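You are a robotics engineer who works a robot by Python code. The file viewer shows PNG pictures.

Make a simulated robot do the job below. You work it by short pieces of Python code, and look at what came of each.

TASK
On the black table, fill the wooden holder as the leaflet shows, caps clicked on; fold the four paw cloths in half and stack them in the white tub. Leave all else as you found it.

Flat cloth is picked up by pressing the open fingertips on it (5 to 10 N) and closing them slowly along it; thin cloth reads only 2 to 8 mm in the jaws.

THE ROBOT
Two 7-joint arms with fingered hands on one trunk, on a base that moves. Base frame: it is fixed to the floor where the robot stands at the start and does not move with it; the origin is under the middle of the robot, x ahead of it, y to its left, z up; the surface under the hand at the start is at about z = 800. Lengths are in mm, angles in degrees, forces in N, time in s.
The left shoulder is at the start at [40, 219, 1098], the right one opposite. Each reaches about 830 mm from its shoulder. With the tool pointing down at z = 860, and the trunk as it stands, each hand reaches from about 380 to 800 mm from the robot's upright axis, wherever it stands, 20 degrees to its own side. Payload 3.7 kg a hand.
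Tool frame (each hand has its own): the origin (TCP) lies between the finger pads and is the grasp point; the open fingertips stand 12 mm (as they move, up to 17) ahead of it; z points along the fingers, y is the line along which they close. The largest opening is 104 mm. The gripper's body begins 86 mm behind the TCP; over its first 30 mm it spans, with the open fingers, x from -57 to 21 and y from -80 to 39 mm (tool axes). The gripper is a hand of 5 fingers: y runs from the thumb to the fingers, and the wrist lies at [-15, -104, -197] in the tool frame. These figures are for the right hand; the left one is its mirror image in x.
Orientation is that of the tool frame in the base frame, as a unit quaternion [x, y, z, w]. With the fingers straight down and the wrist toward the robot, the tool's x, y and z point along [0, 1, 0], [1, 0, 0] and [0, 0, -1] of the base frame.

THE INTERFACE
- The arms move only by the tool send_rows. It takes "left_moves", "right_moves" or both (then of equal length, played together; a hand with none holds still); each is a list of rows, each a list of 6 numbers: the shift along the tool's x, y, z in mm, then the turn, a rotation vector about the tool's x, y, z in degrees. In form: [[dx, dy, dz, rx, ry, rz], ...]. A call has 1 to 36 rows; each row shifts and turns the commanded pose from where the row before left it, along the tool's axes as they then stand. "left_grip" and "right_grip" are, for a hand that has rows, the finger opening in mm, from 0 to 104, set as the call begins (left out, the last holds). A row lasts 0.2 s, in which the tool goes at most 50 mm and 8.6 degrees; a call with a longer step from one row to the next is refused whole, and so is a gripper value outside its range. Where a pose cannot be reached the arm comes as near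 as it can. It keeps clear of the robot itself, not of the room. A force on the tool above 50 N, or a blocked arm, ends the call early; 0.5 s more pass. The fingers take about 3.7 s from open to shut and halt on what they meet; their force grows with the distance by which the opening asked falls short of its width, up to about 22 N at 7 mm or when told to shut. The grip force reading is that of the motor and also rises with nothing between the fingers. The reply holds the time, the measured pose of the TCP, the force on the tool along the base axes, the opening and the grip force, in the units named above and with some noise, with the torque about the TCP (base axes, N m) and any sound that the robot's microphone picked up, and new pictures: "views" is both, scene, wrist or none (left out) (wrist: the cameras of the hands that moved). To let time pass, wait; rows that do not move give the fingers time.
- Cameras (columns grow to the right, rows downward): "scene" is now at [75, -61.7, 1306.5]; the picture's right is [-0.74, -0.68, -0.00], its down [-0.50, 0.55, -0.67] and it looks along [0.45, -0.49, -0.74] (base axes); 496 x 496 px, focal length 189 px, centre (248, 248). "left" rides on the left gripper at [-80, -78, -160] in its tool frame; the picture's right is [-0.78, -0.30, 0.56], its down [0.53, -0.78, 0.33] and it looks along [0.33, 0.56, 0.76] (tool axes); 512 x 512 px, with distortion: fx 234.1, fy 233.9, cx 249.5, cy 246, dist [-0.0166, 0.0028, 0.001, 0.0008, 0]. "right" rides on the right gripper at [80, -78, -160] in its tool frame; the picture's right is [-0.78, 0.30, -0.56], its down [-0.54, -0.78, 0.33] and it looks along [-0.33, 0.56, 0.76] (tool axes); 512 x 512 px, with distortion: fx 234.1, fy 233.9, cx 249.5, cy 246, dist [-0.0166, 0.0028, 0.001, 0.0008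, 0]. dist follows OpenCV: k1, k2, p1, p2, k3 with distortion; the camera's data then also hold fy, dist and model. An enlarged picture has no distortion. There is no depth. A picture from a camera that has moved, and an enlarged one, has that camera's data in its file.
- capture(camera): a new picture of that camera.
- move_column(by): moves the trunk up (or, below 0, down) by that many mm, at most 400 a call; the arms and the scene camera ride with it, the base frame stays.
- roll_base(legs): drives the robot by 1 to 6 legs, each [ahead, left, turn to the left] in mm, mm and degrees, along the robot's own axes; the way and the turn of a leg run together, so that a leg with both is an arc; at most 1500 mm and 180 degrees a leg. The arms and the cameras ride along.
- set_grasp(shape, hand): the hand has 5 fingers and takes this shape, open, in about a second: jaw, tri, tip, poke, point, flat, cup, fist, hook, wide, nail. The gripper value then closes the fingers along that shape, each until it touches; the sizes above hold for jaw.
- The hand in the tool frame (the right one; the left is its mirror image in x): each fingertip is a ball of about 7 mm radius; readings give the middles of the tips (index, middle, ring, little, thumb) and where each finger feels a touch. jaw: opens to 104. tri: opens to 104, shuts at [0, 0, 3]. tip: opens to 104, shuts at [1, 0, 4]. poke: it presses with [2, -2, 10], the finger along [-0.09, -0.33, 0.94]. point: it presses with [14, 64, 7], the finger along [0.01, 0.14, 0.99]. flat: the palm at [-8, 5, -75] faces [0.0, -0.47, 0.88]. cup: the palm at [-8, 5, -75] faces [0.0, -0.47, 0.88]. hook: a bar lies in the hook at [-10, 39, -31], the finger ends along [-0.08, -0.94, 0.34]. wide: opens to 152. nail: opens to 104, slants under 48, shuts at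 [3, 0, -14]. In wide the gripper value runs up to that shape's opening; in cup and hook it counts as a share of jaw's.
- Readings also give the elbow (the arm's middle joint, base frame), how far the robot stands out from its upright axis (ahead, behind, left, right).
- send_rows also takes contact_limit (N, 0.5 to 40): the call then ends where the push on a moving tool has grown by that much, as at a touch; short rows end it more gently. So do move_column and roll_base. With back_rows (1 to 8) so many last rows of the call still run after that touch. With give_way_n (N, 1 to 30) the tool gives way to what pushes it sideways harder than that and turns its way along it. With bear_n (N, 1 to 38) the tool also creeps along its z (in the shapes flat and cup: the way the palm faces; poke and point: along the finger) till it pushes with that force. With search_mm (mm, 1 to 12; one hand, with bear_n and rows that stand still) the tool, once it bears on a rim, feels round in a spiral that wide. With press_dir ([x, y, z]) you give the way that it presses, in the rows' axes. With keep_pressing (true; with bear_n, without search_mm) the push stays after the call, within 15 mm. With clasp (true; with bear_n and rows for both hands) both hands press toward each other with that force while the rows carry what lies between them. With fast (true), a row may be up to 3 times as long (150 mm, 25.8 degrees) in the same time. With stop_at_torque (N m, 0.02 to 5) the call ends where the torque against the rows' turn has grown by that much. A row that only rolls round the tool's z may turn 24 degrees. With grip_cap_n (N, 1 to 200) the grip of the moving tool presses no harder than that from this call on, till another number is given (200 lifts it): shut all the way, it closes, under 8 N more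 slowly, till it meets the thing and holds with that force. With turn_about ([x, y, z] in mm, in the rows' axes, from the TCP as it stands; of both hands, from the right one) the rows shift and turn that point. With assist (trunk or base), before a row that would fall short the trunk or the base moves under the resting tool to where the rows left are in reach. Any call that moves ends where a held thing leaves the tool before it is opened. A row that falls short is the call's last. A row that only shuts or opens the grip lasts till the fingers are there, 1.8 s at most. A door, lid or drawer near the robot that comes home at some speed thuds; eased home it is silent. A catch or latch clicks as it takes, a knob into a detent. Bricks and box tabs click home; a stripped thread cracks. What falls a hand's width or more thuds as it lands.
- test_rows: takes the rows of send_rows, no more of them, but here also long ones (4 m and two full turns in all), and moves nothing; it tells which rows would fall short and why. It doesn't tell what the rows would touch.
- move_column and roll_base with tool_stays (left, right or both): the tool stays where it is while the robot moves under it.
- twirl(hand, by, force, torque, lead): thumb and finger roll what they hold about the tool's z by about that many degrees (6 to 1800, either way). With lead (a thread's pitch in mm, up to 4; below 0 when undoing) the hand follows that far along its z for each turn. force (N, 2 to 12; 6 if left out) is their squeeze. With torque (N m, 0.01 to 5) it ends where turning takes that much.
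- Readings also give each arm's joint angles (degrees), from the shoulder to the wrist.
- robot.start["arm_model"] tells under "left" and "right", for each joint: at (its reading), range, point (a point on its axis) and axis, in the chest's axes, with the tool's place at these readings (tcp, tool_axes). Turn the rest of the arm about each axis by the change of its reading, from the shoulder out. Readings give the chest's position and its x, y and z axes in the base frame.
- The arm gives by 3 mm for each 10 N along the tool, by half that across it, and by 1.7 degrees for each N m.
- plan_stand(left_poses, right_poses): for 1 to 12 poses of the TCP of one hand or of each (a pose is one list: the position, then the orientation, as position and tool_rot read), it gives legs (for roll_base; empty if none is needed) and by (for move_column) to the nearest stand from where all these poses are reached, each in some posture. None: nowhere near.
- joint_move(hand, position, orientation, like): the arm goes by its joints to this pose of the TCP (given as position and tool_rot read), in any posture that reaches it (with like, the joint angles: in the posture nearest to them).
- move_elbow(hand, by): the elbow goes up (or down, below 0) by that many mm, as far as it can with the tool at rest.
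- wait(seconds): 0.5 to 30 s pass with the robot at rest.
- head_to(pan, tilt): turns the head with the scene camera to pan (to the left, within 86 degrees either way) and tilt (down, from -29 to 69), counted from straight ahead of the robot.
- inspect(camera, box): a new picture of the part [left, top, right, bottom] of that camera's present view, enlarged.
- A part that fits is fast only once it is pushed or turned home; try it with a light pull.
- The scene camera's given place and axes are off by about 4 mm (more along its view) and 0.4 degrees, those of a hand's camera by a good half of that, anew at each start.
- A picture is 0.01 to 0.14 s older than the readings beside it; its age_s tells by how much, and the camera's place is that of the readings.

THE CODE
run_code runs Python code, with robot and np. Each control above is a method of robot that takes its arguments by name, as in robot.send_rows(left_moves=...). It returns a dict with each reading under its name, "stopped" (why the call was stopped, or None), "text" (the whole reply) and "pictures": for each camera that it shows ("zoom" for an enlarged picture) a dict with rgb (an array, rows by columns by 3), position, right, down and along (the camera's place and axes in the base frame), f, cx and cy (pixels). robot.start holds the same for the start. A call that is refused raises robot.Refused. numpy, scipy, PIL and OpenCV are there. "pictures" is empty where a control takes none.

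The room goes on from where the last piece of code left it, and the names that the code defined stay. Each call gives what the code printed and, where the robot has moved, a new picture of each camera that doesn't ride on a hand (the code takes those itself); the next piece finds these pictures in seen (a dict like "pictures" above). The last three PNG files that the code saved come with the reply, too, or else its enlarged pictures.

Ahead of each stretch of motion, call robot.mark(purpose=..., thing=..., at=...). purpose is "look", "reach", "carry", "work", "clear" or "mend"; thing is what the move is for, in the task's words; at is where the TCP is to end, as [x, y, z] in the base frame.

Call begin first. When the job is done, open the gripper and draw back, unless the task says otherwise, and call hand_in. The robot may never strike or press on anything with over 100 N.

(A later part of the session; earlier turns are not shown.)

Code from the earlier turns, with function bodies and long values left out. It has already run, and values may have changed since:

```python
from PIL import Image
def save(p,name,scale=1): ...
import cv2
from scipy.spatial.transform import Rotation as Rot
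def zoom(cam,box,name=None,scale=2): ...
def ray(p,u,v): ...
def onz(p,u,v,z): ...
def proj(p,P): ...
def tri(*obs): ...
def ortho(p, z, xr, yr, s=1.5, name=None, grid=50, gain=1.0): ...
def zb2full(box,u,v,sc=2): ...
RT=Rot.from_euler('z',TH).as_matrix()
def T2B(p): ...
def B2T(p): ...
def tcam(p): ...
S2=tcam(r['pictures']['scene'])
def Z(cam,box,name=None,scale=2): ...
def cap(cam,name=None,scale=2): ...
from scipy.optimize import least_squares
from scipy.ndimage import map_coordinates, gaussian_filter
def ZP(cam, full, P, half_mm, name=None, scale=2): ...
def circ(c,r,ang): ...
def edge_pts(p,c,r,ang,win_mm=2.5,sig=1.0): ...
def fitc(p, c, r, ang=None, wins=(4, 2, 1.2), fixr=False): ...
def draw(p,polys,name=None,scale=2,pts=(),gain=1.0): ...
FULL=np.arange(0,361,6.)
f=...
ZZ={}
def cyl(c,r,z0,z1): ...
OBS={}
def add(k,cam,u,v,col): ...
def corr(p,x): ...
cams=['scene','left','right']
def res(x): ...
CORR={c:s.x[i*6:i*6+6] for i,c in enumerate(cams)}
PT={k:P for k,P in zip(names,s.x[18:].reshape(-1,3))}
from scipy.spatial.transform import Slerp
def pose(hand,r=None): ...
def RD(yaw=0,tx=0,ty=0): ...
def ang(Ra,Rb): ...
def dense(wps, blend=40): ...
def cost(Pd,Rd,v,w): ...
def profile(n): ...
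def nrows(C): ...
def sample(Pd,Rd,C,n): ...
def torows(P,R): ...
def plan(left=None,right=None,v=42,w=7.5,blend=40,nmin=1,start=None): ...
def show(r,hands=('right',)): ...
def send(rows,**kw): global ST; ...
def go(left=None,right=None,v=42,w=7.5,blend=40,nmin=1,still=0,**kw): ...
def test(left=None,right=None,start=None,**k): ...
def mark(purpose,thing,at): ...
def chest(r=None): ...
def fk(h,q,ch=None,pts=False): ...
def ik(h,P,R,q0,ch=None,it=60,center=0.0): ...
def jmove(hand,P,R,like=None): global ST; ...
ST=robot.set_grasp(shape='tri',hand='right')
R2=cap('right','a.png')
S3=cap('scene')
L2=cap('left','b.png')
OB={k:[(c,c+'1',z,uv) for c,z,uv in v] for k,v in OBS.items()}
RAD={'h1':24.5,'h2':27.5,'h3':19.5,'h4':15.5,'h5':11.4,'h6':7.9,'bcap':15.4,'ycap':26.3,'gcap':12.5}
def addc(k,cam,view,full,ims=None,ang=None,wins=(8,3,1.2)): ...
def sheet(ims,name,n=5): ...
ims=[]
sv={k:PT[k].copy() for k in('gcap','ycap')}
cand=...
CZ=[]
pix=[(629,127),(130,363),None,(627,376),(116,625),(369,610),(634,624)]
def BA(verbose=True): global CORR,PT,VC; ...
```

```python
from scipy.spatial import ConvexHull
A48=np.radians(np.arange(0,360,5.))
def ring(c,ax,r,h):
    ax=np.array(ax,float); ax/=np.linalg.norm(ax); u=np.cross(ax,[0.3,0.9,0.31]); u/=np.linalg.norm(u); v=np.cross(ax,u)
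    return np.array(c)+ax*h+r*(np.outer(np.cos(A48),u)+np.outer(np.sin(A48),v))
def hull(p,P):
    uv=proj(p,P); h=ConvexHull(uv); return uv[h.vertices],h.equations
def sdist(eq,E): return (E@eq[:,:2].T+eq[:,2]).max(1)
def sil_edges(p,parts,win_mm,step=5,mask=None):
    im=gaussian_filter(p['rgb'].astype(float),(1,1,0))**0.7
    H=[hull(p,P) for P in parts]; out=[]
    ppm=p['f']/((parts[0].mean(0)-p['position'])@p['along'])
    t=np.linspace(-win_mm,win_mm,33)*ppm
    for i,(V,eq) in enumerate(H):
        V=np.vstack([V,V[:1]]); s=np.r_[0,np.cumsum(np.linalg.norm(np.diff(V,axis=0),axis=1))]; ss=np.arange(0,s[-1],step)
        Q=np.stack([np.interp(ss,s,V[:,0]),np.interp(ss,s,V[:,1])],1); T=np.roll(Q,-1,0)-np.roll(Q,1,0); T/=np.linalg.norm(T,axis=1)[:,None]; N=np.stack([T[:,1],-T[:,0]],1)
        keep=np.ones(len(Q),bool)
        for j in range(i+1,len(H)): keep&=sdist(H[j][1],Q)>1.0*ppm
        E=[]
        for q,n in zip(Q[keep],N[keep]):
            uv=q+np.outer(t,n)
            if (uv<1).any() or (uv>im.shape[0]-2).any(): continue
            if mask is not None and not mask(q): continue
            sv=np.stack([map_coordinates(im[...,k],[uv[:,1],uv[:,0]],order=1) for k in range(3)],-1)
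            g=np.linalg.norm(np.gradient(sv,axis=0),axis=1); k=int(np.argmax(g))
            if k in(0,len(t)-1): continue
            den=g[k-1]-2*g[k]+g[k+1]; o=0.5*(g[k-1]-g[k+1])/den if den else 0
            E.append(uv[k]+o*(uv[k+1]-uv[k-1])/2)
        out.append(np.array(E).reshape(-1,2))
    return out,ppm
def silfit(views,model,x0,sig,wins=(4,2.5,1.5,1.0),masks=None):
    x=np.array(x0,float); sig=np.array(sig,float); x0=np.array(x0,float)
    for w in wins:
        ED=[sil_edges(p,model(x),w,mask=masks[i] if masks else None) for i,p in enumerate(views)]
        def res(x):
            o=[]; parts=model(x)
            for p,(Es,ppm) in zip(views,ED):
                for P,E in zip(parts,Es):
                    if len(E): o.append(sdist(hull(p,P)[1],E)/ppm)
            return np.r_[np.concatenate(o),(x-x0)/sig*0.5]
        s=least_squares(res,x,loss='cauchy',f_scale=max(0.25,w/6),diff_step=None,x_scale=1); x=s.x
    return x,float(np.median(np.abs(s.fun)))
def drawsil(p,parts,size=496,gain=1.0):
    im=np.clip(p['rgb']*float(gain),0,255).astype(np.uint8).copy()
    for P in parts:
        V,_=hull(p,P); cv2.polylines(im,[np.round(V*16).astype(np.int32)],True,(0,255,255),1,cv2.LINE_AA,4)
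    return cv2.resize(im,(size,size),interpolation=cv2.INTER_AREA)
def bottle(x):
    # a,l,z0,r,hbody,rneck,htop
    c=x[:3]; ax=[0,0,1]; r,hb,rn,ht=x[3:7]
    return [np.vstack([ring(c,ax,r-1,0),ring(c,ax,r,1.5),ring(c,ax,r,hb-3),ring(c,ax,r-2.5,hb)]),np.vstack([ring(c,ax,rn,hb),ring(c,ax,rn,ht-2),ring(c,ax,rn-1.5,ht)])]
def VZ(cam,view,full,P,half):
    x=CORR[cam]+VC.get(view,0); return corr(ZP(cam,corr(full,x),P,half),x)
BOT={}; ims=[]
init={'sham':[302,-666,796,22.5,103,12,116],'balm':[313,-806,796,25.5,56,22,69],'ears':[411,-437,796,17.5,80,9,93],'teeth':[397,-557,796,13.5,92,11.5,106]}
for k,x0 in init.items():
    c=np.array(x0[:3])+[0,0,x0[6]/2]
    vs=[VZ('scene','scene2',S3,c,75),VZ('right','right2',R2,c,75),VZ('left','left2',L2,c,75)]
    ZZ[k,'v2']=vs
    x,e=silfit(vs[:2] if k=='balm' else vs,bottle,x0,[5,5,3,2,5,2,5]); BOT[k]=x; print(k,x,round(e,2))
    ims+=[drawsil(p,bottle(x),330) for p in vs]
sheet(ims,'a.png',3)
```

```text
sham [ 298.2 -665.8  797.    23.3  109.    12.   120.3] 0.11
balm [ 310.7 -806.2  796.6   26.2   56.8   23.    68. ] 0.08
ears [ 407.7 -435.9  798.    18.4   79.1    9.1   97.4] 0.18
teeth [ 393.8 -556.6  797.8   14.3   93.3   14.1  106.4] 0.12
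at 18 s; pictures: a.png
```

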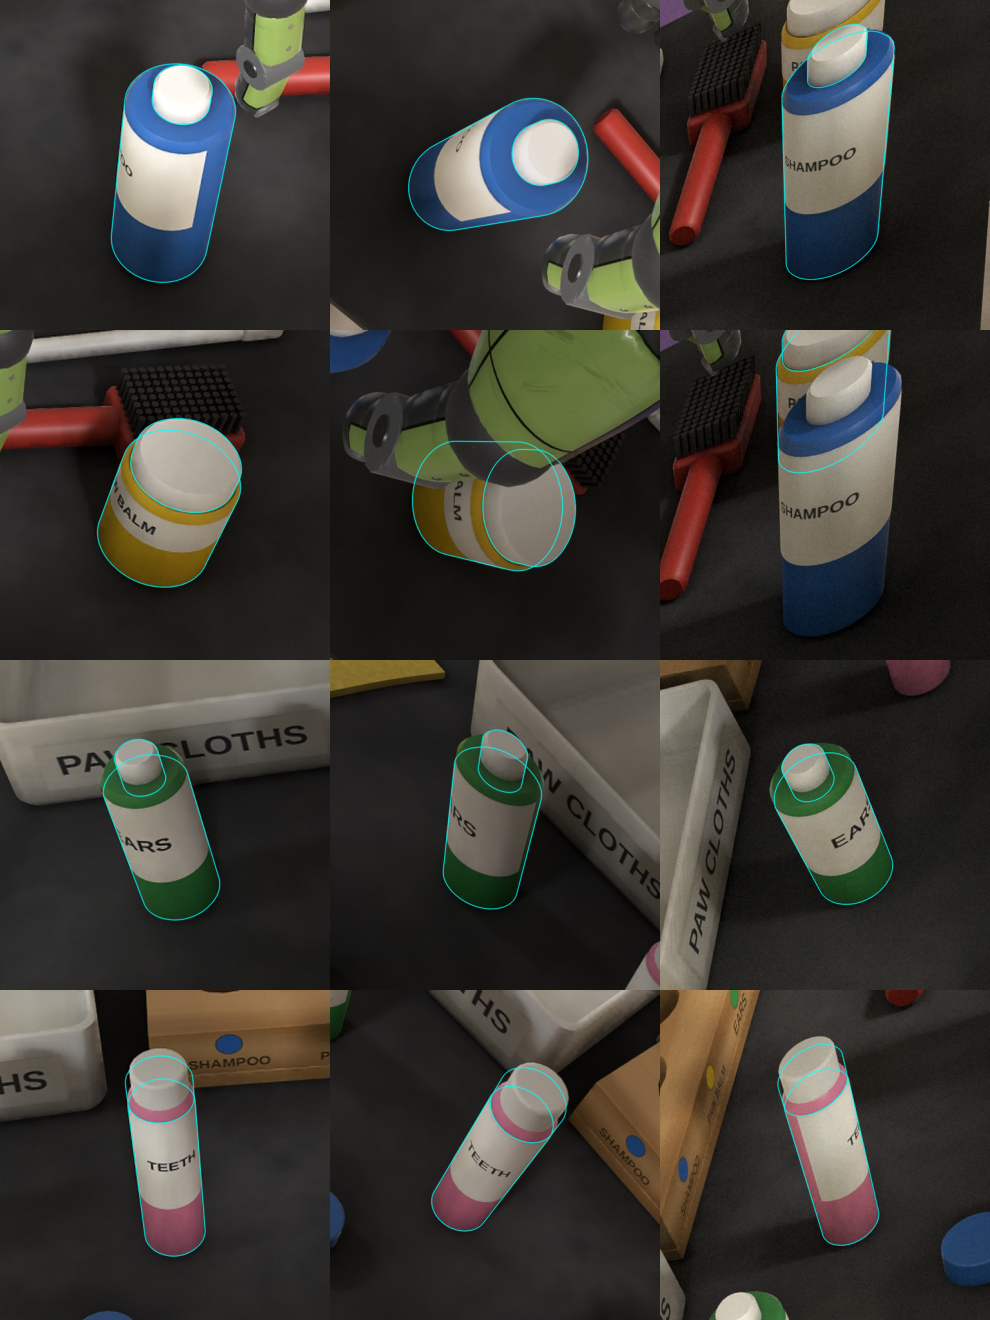

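```python
for k,x0 in {'ears':[407.7,-435.9,797.5,18.3,86,9,97.5],'teeth':[393.8,-556.6,797.5,14.3,98,12.3,112]}.items():
    x,e=silfit(ZZ[k,'v2'],bottle,x0,[5,5,3,2,5,2,5],wins=(2.5,1.5,1)); BOT[k]=x; print(k,x,round(e,2))
def grip(hand,g,n=1,**kw):
    return send({hand+'_moves':[[0.]*6]*n},**{hand+'_grip':g},**kw)
mark('reach','shampoo bottle',[298.5,-665.8,886])
go(right=[([298.5,-665.8,886],RD(15))],v=30,right_grip=62)
grip('right',30,grip_cap_n=18); print(ST['text'])
R3=cap('right','a.png')
```

```text
ears [ 407.7 -435.9  797.9   18.3   86.4    9.1   97.5] 0.15
teeth [ 393.9 -556.6  797.7   14.3   98.7   12.1  113.1] 0.12
right p [ 298.  -666.7  885.2] eul [ 0.1  0.4 14.7] F [ 0.   0.2 -0.2] open 61.9 grip 0.0 q [-52. 140.  43. 136.  53. -51.  95.]
t 18.9 stopped None ["right joints allow a turn about the tool's z of: [30.0, -30.0]"]
right p [ 298.2 -666.6  885.3] eul [-0.   0.3 14.7] F [ 0.6  0.2 -0.1] open 36.9 grip 18.2 q [-52. 140.  43. 136.  53. -51.  95.]
t 20.2 stopped None ['left_mean force: [0.19, 0.15, 0.1]', 'right_mean force: [0.38, 0.12, 0.01]', 'right_touch: [[8.5, 21.7, 4.0], [-7.8, 20.2, 3.9], -, -, [1.5, -23.5, 3.0]]', "right joints allow a turn about the tool's z of: [30.0, -30.0]"]
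clock: 20.2
left_position: [293.1, -307.9, 1059.5]
left_tool_rot: [0.985, 0.172, 0.0, -0.002]
left_wrist_force: [0.1, 0.1, 0.1]
left_mean force: [0.19, 0.15, 0.1]
left_wrist_torque: [-0.02, 0.02, -0.02]
left_opening: 103.7
left_finger_force: 0.0
left_shape: jaw
left_fingertips: [[-6.0, 57.3, 2.6], [10.3, 58.8, 4.5], [28.1, 60.2, -0.8], [43.5, 57.0, -18.4], [0.2, -59.9, 1.8]]
left_joint angles: [86.8, 62.5, -53.6, 83.8, 102.7, -90.6, -26.6]
left_elbow: [62.9, -70.0, 1101.0]
right_position: [52.2, -728.4, 885.3]
right_tool_rot: [0.739, 0.674, -0.002, -0.002]
right_wrist_force: [0.6, 0.0, -0.1]
right_mean force: [0.38, 0.12, 0.01]
right_wrist_torque: [-0.02, 0.01, -0.01]
right_opening: 36.9
right_finger_force: 18.2
right_shape: tri
right_fingertips: [[9.4, 26.9, 4.0], [-9.3, 24.4, 4.0], [-24.1, -6.9, -61.2], [-36.3, -8.0, -66.0], [0.0, -28.6, 2.6]]
right_touch: [[8.5, 21.7, 4.0], [-7.8, 20.2, 3.9], -, -, [1.5, -23.5, 3.0]]
right_joint angles: [-51.8, 139.5, 43.2, 135.5, 52.7, -51.0, 94.9]
right_elbow: [-188.0, -942.9, 1241.2]
right joints allow a turn about the tool's z of: [30.0, -30.0]
trunk travel left (down, up): [-335.0, 136.0]
robot x, y, heading: [-290.3, -470.8, -18.9]
stands out: [580.0, 380.0, 560.0, 490.0]
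chest position: [-284.6, -470.9, 1097.5]
chest axes: [[0.9466, -0.3223, -0.0017], [0.3223, 0.9466, -0.0008], [0.0018, 0.0003, 1.0]]
head pan, tilt: [-10.0, 48.0]
at 20 s; pictures: scene, a.png
```

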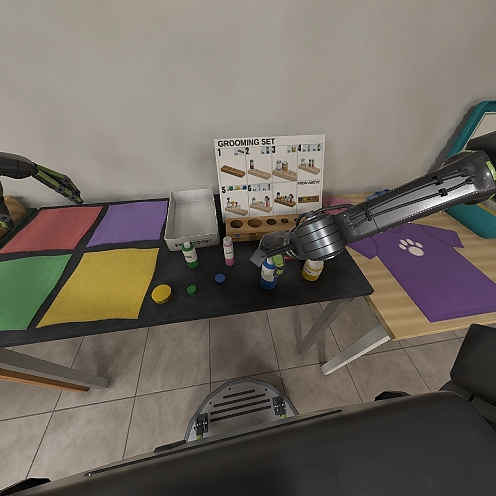

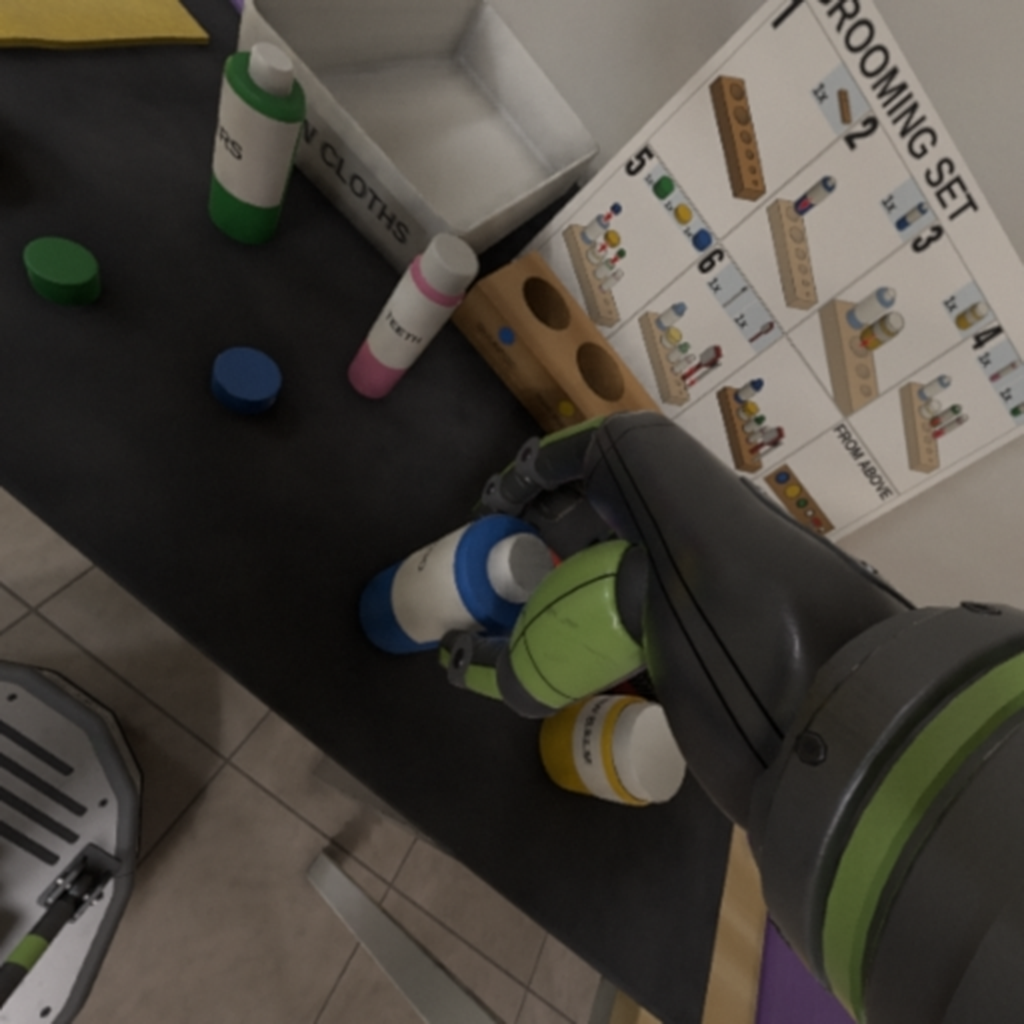

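```python
def bottle_free(k):
    b=BOT[k]
    def m(x):
        # x: grip-level centre a,l ; bottom z ; tilt a, tilt l (deg)
        ax=np.array([np.tan(np.radians(x[3])),np.tan(np.radians(x[4])),1]); ax/=np.linalg.norm(ax); c=x[:3]; r,hb,rn,ht=b[3:7]
        return [np.vstack([ring(c,ax,r-1,0),ring(c,ax,r,1.5),ring(c,ax,r,hb-3),ring(c,ax,r-2.5,hb)]),np.vstack([ring(c,ax,rn,hb),ring(c,ax,rn,ht-2),ring(c,ax,rn-1.5,ht)])]
    return m
c=BOT['sham'][:3]+[0,0,55]; S=cap('scene')
vs=[VZ('right','right2',R3,c,75),VZ('left','left2',L2,c,75),VZ('scene','',S,c,75)]
x,e=silfit(vs,bottle_free('sham'),[*BOT['sham'][:3],0,0],[3,3,2,3,3]); print(x,e)
ims=[drawsil(p,bottle_free('sham')(x),330) for p in vs]
p0,Rg=pose('right'); off=x[:3]-p0; print('bottom from TCP',off)
H=PT['h1']; tg=np.array([H[0],H[1],H[2]+14])-off
mark('carry','shampoo bottle into its hole in the wooden holder',tg-[0,0,44])
go(right=[(p0+[0,0,75],Rg,50),(tg+[-40,-10,15],Rg,40),(tg,Rg)],v=38,still=1)
R4=cap('right','b.png'); sheet(ims,'a.png',3)
```

```text
[ 297.5 -665.7  797.5    0.1    0.1] 0.24239023323923642
bottom from TCP [ -0.7   1.  -87.8]
right p [ 444.9 -623.5  957.1] eul [-0.1  0.2 14.9] F [ 0.4 -0.2 -1.8] open 36.5 grip 17.9 q [-66. 147.  68. 100.  77. -57.  59.]
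t 22.3 stopped None ['right_touch: [[7.2, 21.3, 4.8], [-6.9, 19.5, 4.9], -, -, [0.8, -24.2, 2.5]]', 'right hand out of reach, approached as far as the arm can: row 8 (row 8: joint 1, 2 at its end (1 is at the shoulder); short by 32.0 mm and 0.0 degrees)', "right joints allow a turn about the tool's z of: [0.0, -50.0]"]
at 22 s; pictures: scene, b.png, a.png
```

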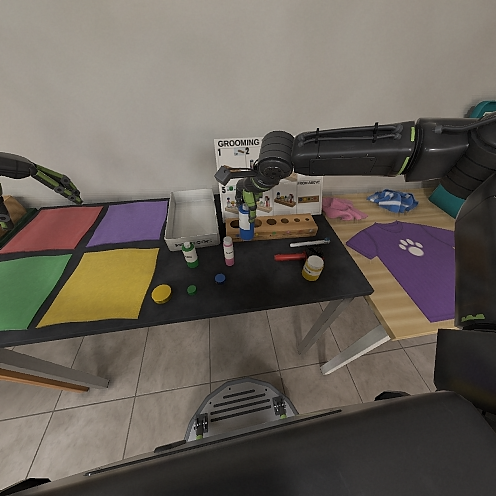

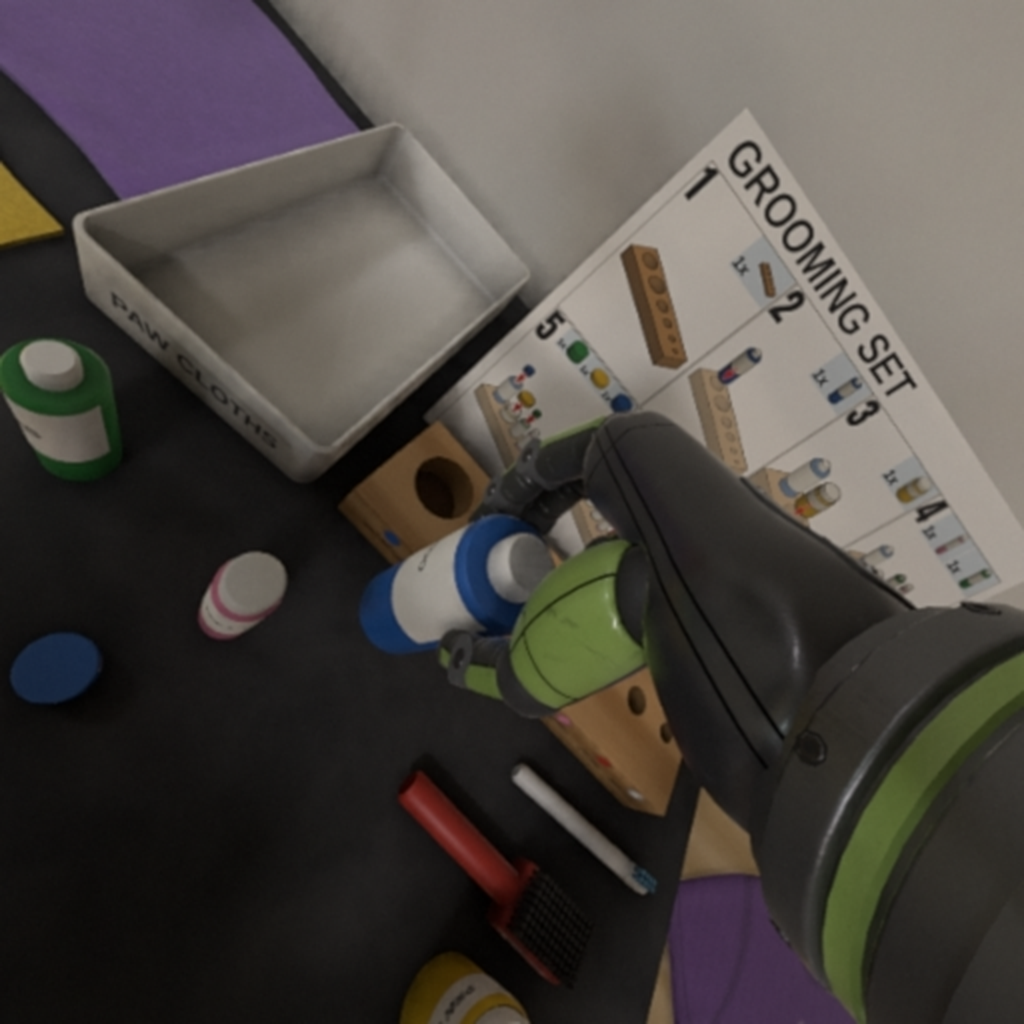

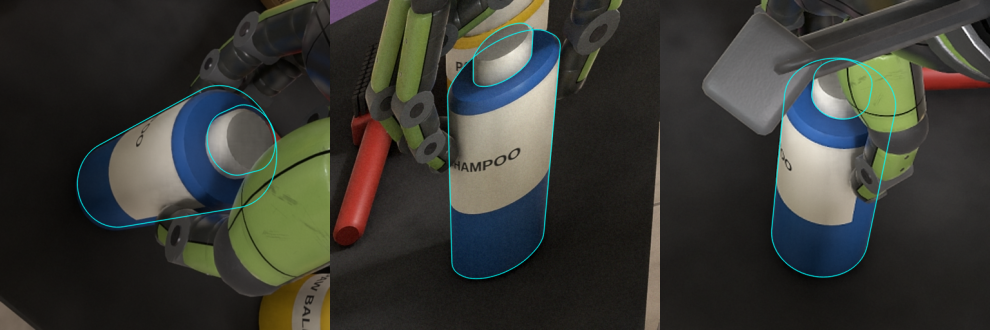

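```python
qa=np.array(ST['right_joint angles']); pa,Ra=pose('right')
def ikpath(h,q,P0,R0,P1,R1,n=10,center=0):
    sl=Slerp([0,1],Rot.from_matrix([R0,R1]))
    for t in np.linspace(0,1,n+1)[1:]: q,e,el=ik(h,np.array(P0)+(np.array(P1)-P0)*t,sl(t).as_matrix(),q,center=center,it=20)
    return q,e,el
def simj(h,qa,qb):
    for t in np.linspace(0,1,9):
        p,R,J=fk(h,qa+(qb-qa)*t,pts=True); print('  ',round(t,2),p,'bottom',p+R[:,2]*88,'elbow',J[3][0],'z',R[:,2].round(2))
seedB=[90,45,-70,100,90,-70,40]
for PA,PB in((pa,[450,-625,1000]),([330,-850,1020],[450,-640,1000]),([300,-900,1020],[450,-640,1000]),([300,-900,1020],[330,-850,1020])):
    q_a,e,el=ikpath('right',qa,pa,Ra,PA,Ra); q_b,e2,el2=ik('right',PB,Ra,seedB,center=1)
    print(PA,q_a,round(e,1),'->',PB,q_b,round(e2,1)); simj('right',q_a,q_b)
test(right=[(tg+[-40,-10,15],Rg,40),(tg,Rg)])
print(robot.plan_stand(right_poses=[[*map(float,T2B(tg)),*map(float,Rot.from_matrix(RT@Rg).as_quat())]])['text'])
```

```text
[ 444.9 -623.5  957.1] [-66.  146.5  68.1  99.5  77.  -56.4  59.2] 0.0 -> [450, -625, 1000] [ 93.5  34.2 -76.4  96.2  67.3 -80.3  48. ] 0.0
   0.0 [ 444.9 -623.5  957.1] bottom [ 444.6 -623.8  869.1] elbow [ 194.5 -909.2 1204.1] z [-0. -0. -1.]
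   0.12 [ 472.1 -822.  1029.7] bottom [ 481.7 -834.9  943.2] elbow [ 113.2 -974.9 1246.7] z [ 0.1 -0.1 -1. ]
   0.25 [ 429.6 -982.3 1061.7] bottom [ 440.6 -995.5  975.4] elbow [   28.8 -1027.   1236.2] z [ 0.1 -0.1 -1. ]
   0.38 [  376.  -1067.5  1027.9] bottom [  386.2 -1069.3   940.5] elbow [  -28.1 -1060.5  1180.7] z [ 0.1 -0.  -1. ]
   0.5 [  361.8 -1063.4   959.8] bottom [  370.4 -1047.7   873.6] elbow [  -36.9 -1072.1  1105.1] z [ 0.1  0.2 -1. ]
   0.62 [ 392.1 -981.8  910.4] bottom [ 395.9 -951.1  828.1] elbow [    4.7 -1060.6  1041.5] z [ 0.   0.3 -0.9]
   0.75 [ 434.2 -855.3  909.9] bottom [ 430.1 -820.4  829.2] elbow [   80.  -1027.4  1017.7] z [-0.1  0.4 -0.9]
   0.88 [ 454.7 -724.6  948.6] bottom [ 446.5 -700.5  864.4] elbow [ 159.6 -976.  1046.2] z [-0.1  0.3 -1. ]
   1.0 [ 450. -625. 1000.] bottom [ 449.7 -625.2  912. ] elbow [ 213.  -911.5 1120.6] z [-0. -0. -1.]
[330, -850, 1020] [-48.7 100.7  68.6 118.5  89.7 -70.1  27. ] 0.0 -> [450, -640, 1000] [ 93.   36.4 -75.6  97.   67.7 -80.1  46.5] 0.0
   0.0 [ 330. -850. 1020.] bottom [ 329.7 -850.2  932. ] elbow [    6.6 -1062.   1145.4] z [-0. -0. -1.]
   0.12 [ 326.  -911.9 1010.6] bottom [ 326.4 -905.5  922.8] elbow [  -29.7 -1070.8  1119.4] z [ 0.   0.1 -1. ]
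   0.25 [ 325.1 -941.1  985.3] bottom [ 326.  -924.   898.9] elbow [  -44.2 -1071.9  1077.7] z [ 0.   0.2 -1. ]
   0.38 [ 337.7 -931.8  954.4] bottom [ 337.9 -903.3  871.1] elbow [  -31.8 -1064.7  1033. ] z [ 0.   0.3 -0.9]
   0.5 [ 363.9 -887.2  932.6] bottom [ 361.3 -850.4  852.7] elbow [    5.9 -1049.1   998.9] z [-0.   0.4 -0.9]
   0.62 [ 394.5 -818.8  929.2] bottom [ 387.3 -779.5  850.8] elbow [   61.2 -1025.7   986.8] z [-0.1  0.5 -0.9]
   0.75 [ 419.2 -743.2  943.3] bottom [ 408.6 -709.3  862.7] elbow [ 122.  -995.6 1003.5] z [-0.1  0.4 -0.9]
   0.88 [ 435.6 -678.6  967.9] bottom [ 426.4 -658.4  882.7] elbow [ 174.7 -960.5 1049.1] z [-0.1  0.2 -1. ]
   1.0 [ 450. -640. 1000.] bottom [ 449.7 -640.2  912. ] elbow [ 206.9 -922.1 1118. ] z [-0. -0. -1.]
[300, -900, 1020] [-45.7  90.5  69.9 118.8  91.7 -75.6  17.2] 0.0 -> [450, -640, 1000] [ 93.   36.4 -75.6  97.   67.7 -80.1  46.5] 0.0
   0.0 [ 300. -900. 1020.] bottom [ 299.7 -900.2  932. ] elbow [  -35.9 -1071.8  1110.2] z [-0. -0. -1.]
   0.12 [ 299.8 -934.3  999.7] bottom [ 299.1 -924.6  912.3] elbow [  -54.3 -1072.4  1077.4] z [-0.   0.1 -1. ]
   0.25 [ 308.9 -939.5  971. ] bottom [ 308.  -917.9  885.7] elbow [  -51.6 -1067.   1037.2] z [-0.   0.2 -1. ]
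   0.38 [ 331.  -913.6  944.4] bottom [ 328.6 -881.3  862.6] elbow [  -26.2 -1055.3  1000.2] z [-0.   0.4 -0.9]
   0.5 [ 361.8 -861.3  930.4] bottom [ 356.  -822.4  851.7] elbow [   18.5 -1037.4   977.1] z [-0.1  0.4 -0.9]
   0.62 [ 392.3 -793.4  932.9] bottom [ 382.3 -753.9  854.8] elbow [   74.8 -1014.    975.8] z [-0.1  0.5 -0.9]
   0.75 [ 415.7 -724.2  948.4] bottom [ 403.4 -691.5  867.6] elbow [ 132.1 -986.2 1000.3] z [-0.1  0.4 -0.9]
   0.88 [ 432.6 -669.   970.9] bottom [ 423.  -649.9  885.5] elbow [ 179.4 -955.1 1049.5] z [-0.1  0.2 -1. ]
   1.0 [ 450. -640. 1000.] bottom [ 449.7 -640.2  912. ] elbow [ 206.9 -922.1 1118. ] z [-0. -0. -1.]
[300, -900, 1020] [-45.7  90.5  69.9 118.8  91.7 -75.6  17.2] 0.0 -> [330, -850, 1020] [ 80.8  78.  -55.1 118.5  84.4 -80.5  26.4] 0.0
   0.0 [ 300. -900. 1020.] bottom [ 299.7 -900.2  932. ] elbow [  -35.9 -1071.8  1110.2] z [-0. -0. -1.]
   0.12 [ 298.1 -907.5 1017.1] bottom [ 297.6 -906.3  929.1] elbow [  -40.8 -1072.4  1103.2] z [-0.  0. -1.]
   0.25 [ 298.1 -909.5 1013.1] bottom [ 297.5 -906.2  925.2] elbow [  -41.5 -1072.4  1094.3] z [-0.  0. -1.]
   0.38 [ 300.5 -905.9 1009.1] bottom [ 299.8 -900.6  921.3] elbow [  -37.4 -1071.9  1085.3] z [-0.   0.1 -1. ]
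   0.5 [ 305.  -897.3 1006.4] bottom [ 304.2 -890.4  918.6] elbow [  -28.6 -1070.7  1078.2] z [-0.   0.1 -1. ]
   0.62 [ 311.1 -885.2 1005.8] bottom [ 310.1 -877.8  918.1] elbow [  -16.1 -1068.8  1074.8] z [-0.   0.1 -1. ]
   0.75 [ 317.9 -871.7 1007.9] bottom [ 316.8 -865.2  920.1] elbow [   -1.4 -1066.4  1076.6] z [-0.   0.1 -1. ]
   0.88 [ 324.4 -859.1 1012.7] bottom [ 323.5 -855.1  924.8] elbow [   13.5 -1063.5  1084.3] z [-0.  0. -1.]
   1.0 [ 330. -850. 1020.] bottom [ 329.7 -850.2  932. ] elbow [   26.2 -1060.4  1098. ] z [-0. -0. -1.]
[4] right hand would fall short: row 1, 2, 3, 4 (row 1: joint 1, 2 at its end (1 is at the shoulder); short by 17.0 mm and 0.0 degrees; another posture of the arm reaches the last pose; with assist the robot looks for a place from which the rows are in reach)
right fingertips at the last pose, as now bent (base frame): [[332.0, -740.0, 935.0], [328.0, -758.0, 935.0], [298.0, -772.0, 1004.0], [296.0, -783.0, 1009.0], [277.0, -744.0, 936.0]]
legs: [[75.0, 0.0, 0.0]]
by: 0.0
at 22 s; pictures: scene
```

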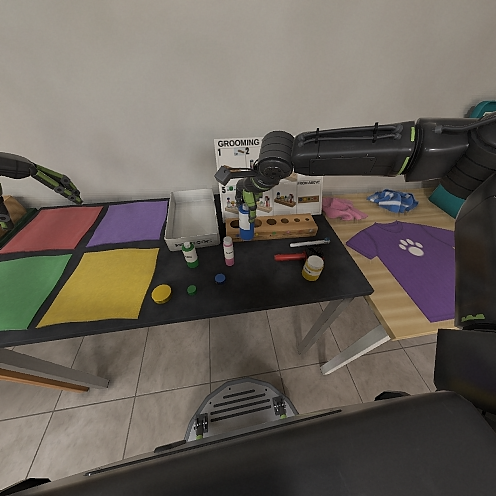

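```python
ims=[]
for k in('h1','h5','h6','bcap'): addc(k,'right','right3',R4,ims,wins=(4,2,1.2))
sheet(ims,'a.png',4)
ZB={'tb_r':ZP('right',R4,[435,-850,803],100),'red_r':ZP('right',R4,[385,-785,807],110),'tub_r':ZP('right',R4,[620,-430,830],200)}
save(ZB['red_r'],'b.png',2)
for PA,PB in(([340,-850,1000],[360,-800,1000]),([330,-850,1000],[400,-760,1010]),([360,-820,1000],[400,-760,1000])):
    q_a,e,el=ikpath('right',qa,pa,Ra,PA,Ra); q_b,e2,el2=ik('right',PB,Ra,seedB,center=1)
    print(PA,q_a,round(e,1),'->',PB,q_b,round(e2,1)); simj('right',q_a,q_b)
test(right=[([340,-850,1000],Ra)])
```

```text
h1 right3 [ 541.8 -599.1  837.5] 24.23 0.07
h5 right3 [ 532.3 -830.5  837.4] 11.27 0.05
h6 right3 [ 530.7 -870.7  837.4] 7.84 0.06
bcap right3 [ 330.4 -524.9  811.3] 15.74 0.17
[340, -850, 1000] [-51.3 101.3  67.  117.9  87.4 -66.5  27.2] 0.0 -> [360, -800, 1000] [ 84.4  68.7 -63.3 117.4  77.4 -79.4  34.3] 0.0
   0.0 [ 340. -850. 1000.] bottom [ 339.7 -850.2  912. ] elbow [   10.9 -1061.2  1143.8] z [-0. -0. -1.]
   0.12 [ 331.2 -887.6 1001.9] bottom [ 331.2 -888.   913.9] elbow [  -14.7 -1067.1  1138.2] z [ 0. -0. -1.]
   0.25 [ 323.1 -910.5  997.1] bottom [ 323.1 -908.1  909.2] elbow [  -31.9 -1070.8  1122.2] z [ 0.  0. -1.]
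   0.38 [ 319.7 -916.4  988.1] bottom [ 319.5 -909.9  900.4] elbow [  -37.2 -1072.1  1100.7] z [-0.   0.1 -1. ]
   0.5 [ 322.7 -906.2  979.3] bottom [ 322.1 -895.4  891.9] elbow [  -29.3 -1070.8  1079.6] z [-0.   0.1 -1. ]
   0.62 [ 331.1 -883.2  974.7] bottom [ 329.8 -870.   887.7] elbow [   -9.8 -1066.9  1064.7] z [-0.   0.1 -1. ]
   0.75 [ 341.8 -853.2  976.9] bottom [ 339.8 -840.6  889.8] elbow [   17.9 -1060.4  1060.8] z [-0.   0.1 -1. ]
   0.88 [ 351.8 -823.1  985.7] bottom [ 350.  -814.9  898.1] elbow [   48.3 -1051.8  1071. ] z [-0.   0.1 -1. ]
   1.0 [ 360. -800. 1000.] bottom [ 359.7 -800.2  912. ] elbow [   75.4 -1041.5  1095.9] z [-0. -0. -1.]
[330, -850, 1000] [-50.5  99.7  67.  119.9  87.2 -67.6  27.7] 0.0 -> [400, -760, 1010] [ 89.9  58.2 -68.7 109.6  74.9 -80.4  36.9] 0.0
   0.0 [ 330. -850. 1000.] bottom [ 329.7 -850.2  912. ] elbow [    3.7 -1063.5  1139.3] z [-0. -0. -1.]
   0.12 [ 324.8 -893.7  999.4] bottom [ 324.9 -891.7  911.4] elbow [  -23.7 -1069.6  1126.6] z [ 0.  0. -1.]
   0.25 [ 321.  -917.6  990.2] bottom [ 321.4 -910.1  902.5] elbow [  -38.2 -1072.2  1102.2] z [ 0.   0.1 -1. ]
   0.38 [ 324.5 -918.9  976.7] bottom [ 324.6 -904.8  889.8] elbow [  -36.  -1071.1  1073.6] z [ 0.   0.2 -1. ]
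   0.5 [ 336.5 -899.3  965.8] bottom [ 335.7 -879.5  880.1] elbow [  -16.9 -1065.9  1049. ] z [-0.   0.2 -1. ]
   0.62 [ 354.  -864.4  963.2] bottom [ 351.6 -842.2  878.1] elbow [   15.9 -1056.8  1035.9] z [-0.   0.2 -1. ]
   0.75 [ 372.1 -823.   970.6] bottom [ 368.3 -802.9  885. ] elbow [   56.1 -1044.1  1040.2] z [-0.   0.2 -1. ]
   0.88 [ 387.4 -784.9  986.8] bottom [ 384.  -772.4  899.7] elbow [   95.6 -1028.7  1064.1] z [-0.   0.1 -1. ]
   1.0 [ 400. -760. 1010.] bottom [ 399.7 -760.2  922. ] elbow [  125.7 -1011.   1106.5] z [-0. -0. -1.]
[360, -820, 1000] [-53.4 108.1  66.9 116.2  86.2 -64.   32.6] 0.0 -> [400, -760, 1000] [ 88.2  58.5 -68.5 110.2  73.7 -79.6  37.2] 0.0
   0.0 [ 360. -820. 1000.] bottom [ 359.7 -820.2  912. ] elbow [   41.1 -1048.8  1162.7] z [-0. -0. -1.]
   0.12 [ 351.3 -884.7 1006.5] bottom [ 352.3 -885.6  918.5] elbow [    0.9 -1061.1  1157.6] z [ 0. -0. -1.]
   0.25 [ 339.5 -926.4 1000.2] bottom [ 340.8 -923.4  912.2] elbow [  -27.2 -1069.1  1135. ] z [ 0.  0. -1.]
   0.38 [ 334.2 -940.   984.2] bottom [ 335.3 -930.3  896.7] elbow [  -37.  -1072.1  1102.5] z [ 0.   0.1 -1. ]
   0.5 [ 340.2 -926.   967.3] bottom [ 340.5 -909.6  880.8] elbow [  -26.  -1069.7  1070.2] z [ 0.   0.2 -1. ]
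   0.62 [ 355.3 -890.1  958.4] bottom [ 354.  -869.7  872.8] elbow [    3.3 -1062.   1048. ] z [-0.   0.2 -1. ]
   0.75 [ 373.4 -842.5  961.9] bottom [ 370.3 -822.8  876.2] elbow [   44.5 -1049.3  1043.6] z [-0.   0.2 -1. ]
   0.88 [ 388.7 -795.1  976.8] bottom [ 385.4 -782.4  889.8] elbow [   88.3 -1032.4  1061.4] z [-0.   0.1 -1. ]
   1.0 [ 400. -760. 1000.] bottom [ 399.7 -760.2  912. ] elbow [  124.4 -1012.1  1101.1] z [-0. -0. -1.]
[8] every row is in reach
right fingertips at the last pose, as now bent (base frame): [[56.0, -909.0, 995.0], [52.0, -926.0, 995.0], [22.0, -940.0, 1064.0], [20.0, -952.0, 1069.0], [1.0, -913.0, 996.0]]
at 22 s; pictures: scene, a.png, b.png
```

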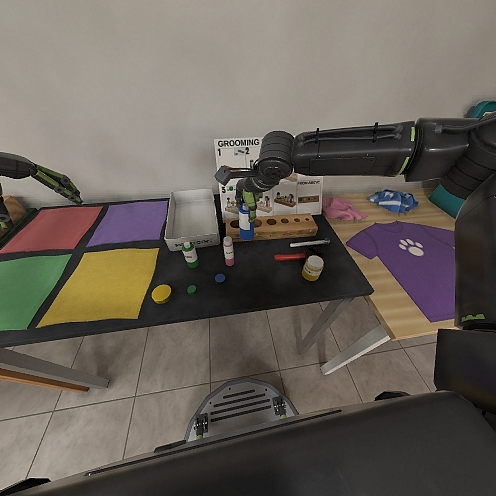

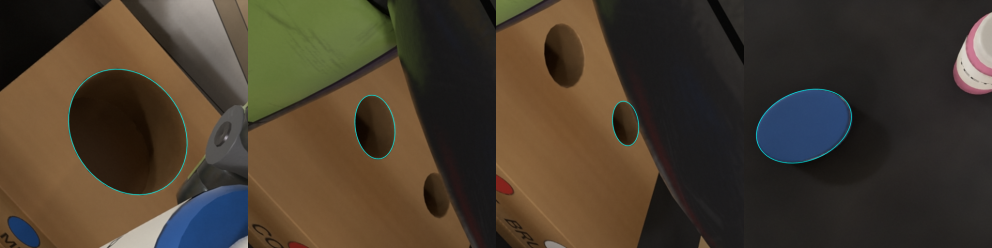

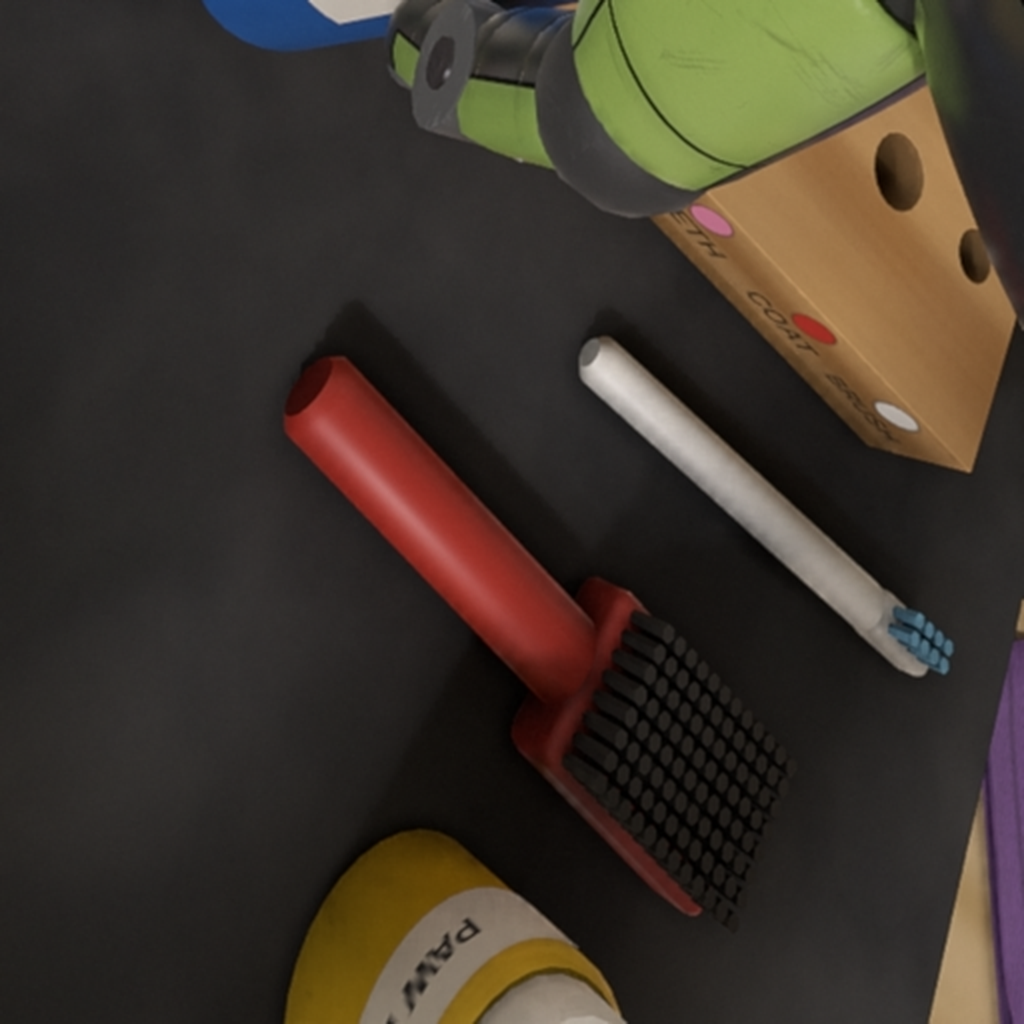

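```python
PA=[340,-850,1015];PB=[375,-785,1015]
mark('mend','shampoo bottle: change the arm posture to reach the holder',PB)
go(right=[(PA,Ra)])
q_b,e2,el2=ik('right',PB,Ra,seedB,center=1); print(q_b)
try: jmove('right',PB,Ra,q_b)
except robot.Refused as e: print('refused',e)
test(right=[(tg+[-35,-25,22],Rg,40),(tg,Rg),(tg-[0,0,48],Rg)])
```

```text
right p [ 340.1 -850.5 1013.4] eul [-0.1  0.1 14.6] F [ 0.2  0.2 -1.5] open 35.7 grip 17.3 q [-35. 104.  51. 117.  91. -64.  28.]
t 25.1 stopped None ['right_touch: [[8.2, 21.2, 3.6], [-5.6, 20.8, 4.4], -, -, [1.2, -23.8, 2.8]]', "right joints allow a turn about the tool's z of: [150.0, -170.0]"]
[ 89.3  64.  -66.3 113.8  77.7 -81.2  35.4]
refused it found no way there; nothing moved
[11] right hand would fall short: row 8, 9, 10 (row 8: joint 1, 2 at its end (1 is at the shoulder); short by 42.0 mm and 0.0 degrees; another posture of the arm reaches the last pose; with assist the robot looks for a place from which the rows are in reach)
right fingertips at the last pose, as now bent (base frame): [[330.0, -738.0, 888.0], [328.0, -755.0, 888.0], [298.0, -770.0, 957.0], [295.0, -781.0, 962.0], [275.0, -742.0, 889.0]]
at 25 s; pictures: scene
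```

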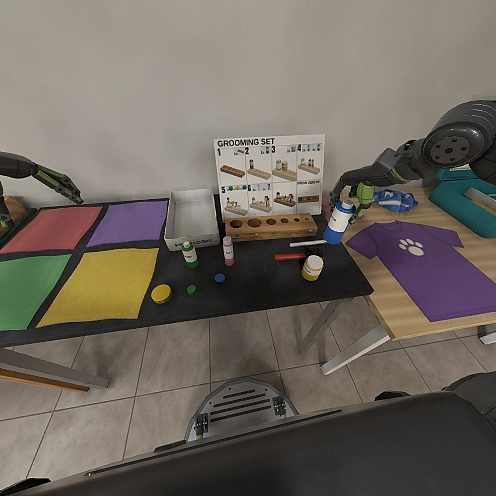

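```python
qn=np.array(ST['right_joint angles']); pn,Rn=pose('right'); done=False
for PB,seed in(([350,-830,1020],[60,75,-40,117,85,-70,30]),([340,-850,1015],[45,78,-25,117,85,-70,30]),([380,-780,1040],[70,60,-50,113,80,-75,35]),([320,-880,1020],[40,82,-20,117,85,-70,30])):
    q_b,e2,el2=ik('right',PB,Ra,seed)
    tr=np.array([fk('right',qn+(q_b-qn)*t)[0]+88*fk('right',qn+(q_b-qn)*t)[1][:,2] for t in np.linspace(0,1,11)])
    print(PB,q_b,round(e2,1),'bottom range',tr.min(0),tr.max(0))
    if tr[:,2].min()<885 or q_b[1]>88: continue
    try: jmove('right',PB,Ra,q_b); done=True; break
    except robot.Refused as e: print('refused',e)
test(right=[(tg+[-35,-25,22],Rg,40),(tg,Rg),(tg-[0,0,48],Rg)])
```

```text
[350, -830, 1020] [ 70.3  68.4 -41.4 116.1  78.2 -88.1  28. ] 0.0 bottom range [ 316.2 -917.2  909.7] [ 349.7 -830.2  932. ]
refused it found no way there; nothing moved
[340, -850, 1015] [ 58.9  69.3 -28.5 116.9  77.8 -90.2  24.4] 0.0 bottom range [ 312.5 -921.8  911.5] [ 339.7 -848.5  930.4]
refused it found no way there; nothing moved
[380, -780, 1040] [ 81.9  58.  -51.6 110.9  75.2 -91.   33.4] 0.2 bottom range [ 322.7 -917.5  903.7] [ 379.7 -780.2  952. ]
refused it found no way there; nothing moved
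[320, -880, 1020] [ 51.2  76.2 -20.4 117.5  83.  -87.6  20.4] 0.2 bottom range [ 307.8 -921.7  924.8] [ 338.9 -848.5  933.9]
right p [ 320.3 -880.  1019.5] eul [ 0.1  0.4 14.9] F [ 0.1  0.  -1.7] open 35.7 grip 17.9 q [ -3. 107.  16. 118.  99. -59.  20.]
t 29.2 stopped None ['right_touch: [[7.6, 21.2, 5.1], [-7.6, 20.4, 4.7], -, -, [-0.3, -24.1, 3.1]]']
[12] right hand would fall short: row 9, 10, 11 (row 9: joint 1, 2 at its end (1 is at the shoulder); short by 43.0 mm and 0.0 degrees; another posture of the arm reaches the last pose; with assist the robot looks for a place from which the rows are in reach)
right fingertips at the last pose, as now bent (base frame): [[330.0, -742.0, 889.0], [329.0, -760.0, 889.0], [298.0, -773.0, 958.0], [295.0, -785.0, 963.0], [275.0, -747.0, 890.0]]
at 29 s; pictures: scene
```

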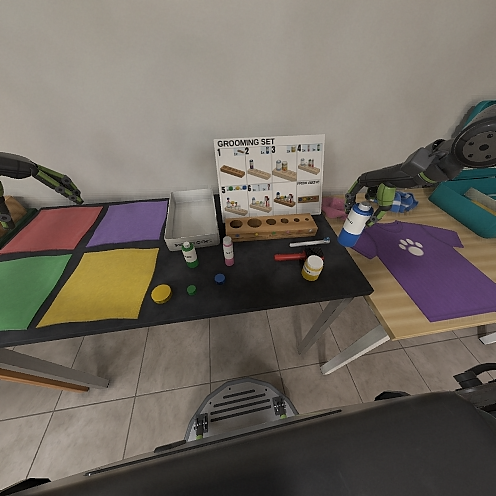

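```python
import itertools
def ok(left=None,right=None,**k):
    rows=plan(left,right,**k)
    if max(len(x) for x in rows.values())>36: return 'long'
    t=robot.test_rows(**rows)['text'].split('\n'); return [x for x in t if 'fingertips' not in x]
for P,yaw in(([300,-900,1020],15),([280,-930,1020],15),([260,-960,1020],15),([280,-930,960],15),([300,-900,1020],40),([320,-880,1020],50),([300,-900,1100],15),([300,-880,1020],-20)):
    print(P,yaw,ok(right=[(P,RD(yaw),10),(tg+[-35,-25,22],Rg,40),(tg,Rg),(tg-[0,0,48],Rg)],v=48))
```

```text
[300, -900, 1020] 15 ['right hand would fall short: row 9, 10, 11 (row 9: joint 1, 2 at its end (1 is at the shoulder); short by 34.0 mm and 0.0 degrees; another posture of the arm reaches the last pose; with assist the robot looks for a place from which the rows are in reach)']
[280, -930, 1020] 15 ['every row is in reach']
[260, -960, 1020] 15 ['every row is in reach']
[280, -930, 960] 15 ['every row is in reach']
[300, -900, 1020] 40 ['right hand would fall short: row 12, 13, 14 (row 12: joint 1, 2 at its end (1 is at the shoulder); short by 32.0 mm and 2.0 degrees; another posture of the arm reaches the last pose; with assist the robot looks for a place from which the rows are in reach)']
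[320, -880, 1020] 50 ['right hand would fall short: row 13, 14, 15 (row 13: joint 1, 2 at its end (1 is at the shoulder); short by 33.0 mm and 3.0 degrees; another posture of the arm reaches the last pose; with assist the robot looks for a place from which the rows are in reach)']
[300, -900, 1100] 15 ['right hand would fall short: row 11, 12, 13 (row 11: joint 1, 2 at its end (1 is at the shoulder); short by 37.0 mm and 0.0 degrees; another posture of the arm reaches the last pose; with assist the robot looks for a place from which the rows are in reach)']
[300, -880, 1020] -20 ['right hand would fall short: row 13, 14, 15 (row 13: joint 1, 2 at its end (1 is at the shoulder); short by 38.0 mm and 3.0 degrees; another posture of the arm reaches the last pose; with assist the robot looks for a place from which the rows are in reach)']
at 29 s; pictures: scene
```

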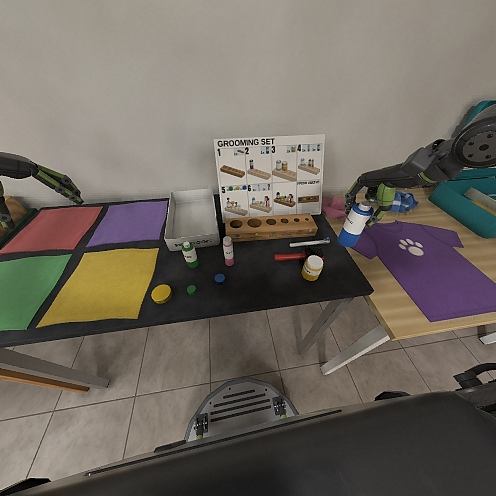

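```python
def safe_go(left=None,right=None,v=42,w=7.5,blend=40,nmin=1,still=0,**kw):
    o=ok(left,right,v=v,w=w,blend=blend,nmin=nmin)
    if o=='long' or not o[0].startswith('every row'): print('NOT RUN',o); raise RuntimeError('reach')
    return go(left,right,v=v,w=w,blend=blend,nmin=nmin,still=still,**kw)
tg=np.array([541.8,-598.5,851.5])-off
mark('carry','shampoo bottle into its hole in the wooden holder',tg-[0,0,44])
safe_go(right=[([268,-948,1010],RD(15),15),(tg+[-35,-25,22],Rg,40),(tg,Rg)],v=40,still=1)
R5=cap('right','a.png'); S=cap('scene'); L=cap('left')
c=np.array([541,-597,880])
vs=[VZ('right','',R5,c,90),VZ('left','left2',L,c,90),VZ('scene','',S,c,90)]
x,e=silfit(vs,bottle_free('sham'),[*(pose('right')[0]+off),0,0],[3,3,2,3,3]); print(x,e)
sheet([drawsil(p,bottle_free('sham')(x)+[circ(PT['h1'],24.4,FULL)],496) for p in vs],'b.png',3)
```

```text
right p [ 542.7 -601.7  940.8] eul [-0.5 -0.  15.1] F [ 0.2  0.3 -1.5] open 35.7 grip 18.1 q [ 72.  14. -47.  71.  40. -84.  25.]
t 33.9 stopped None ['right_touch: [[8.4, 21.2, 3.9], [-6.5, 20.3, 3.2], -, -, [0.9, -23.8, 3.7]]', "right joints allow a turn about the tool's z of: [80.0, -60.0]"]
[ 539.8 -599.5  854.4    0.2    0.4] 0.25654127560282824
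at 34 s; pictures: scene, a.png, b.png
```

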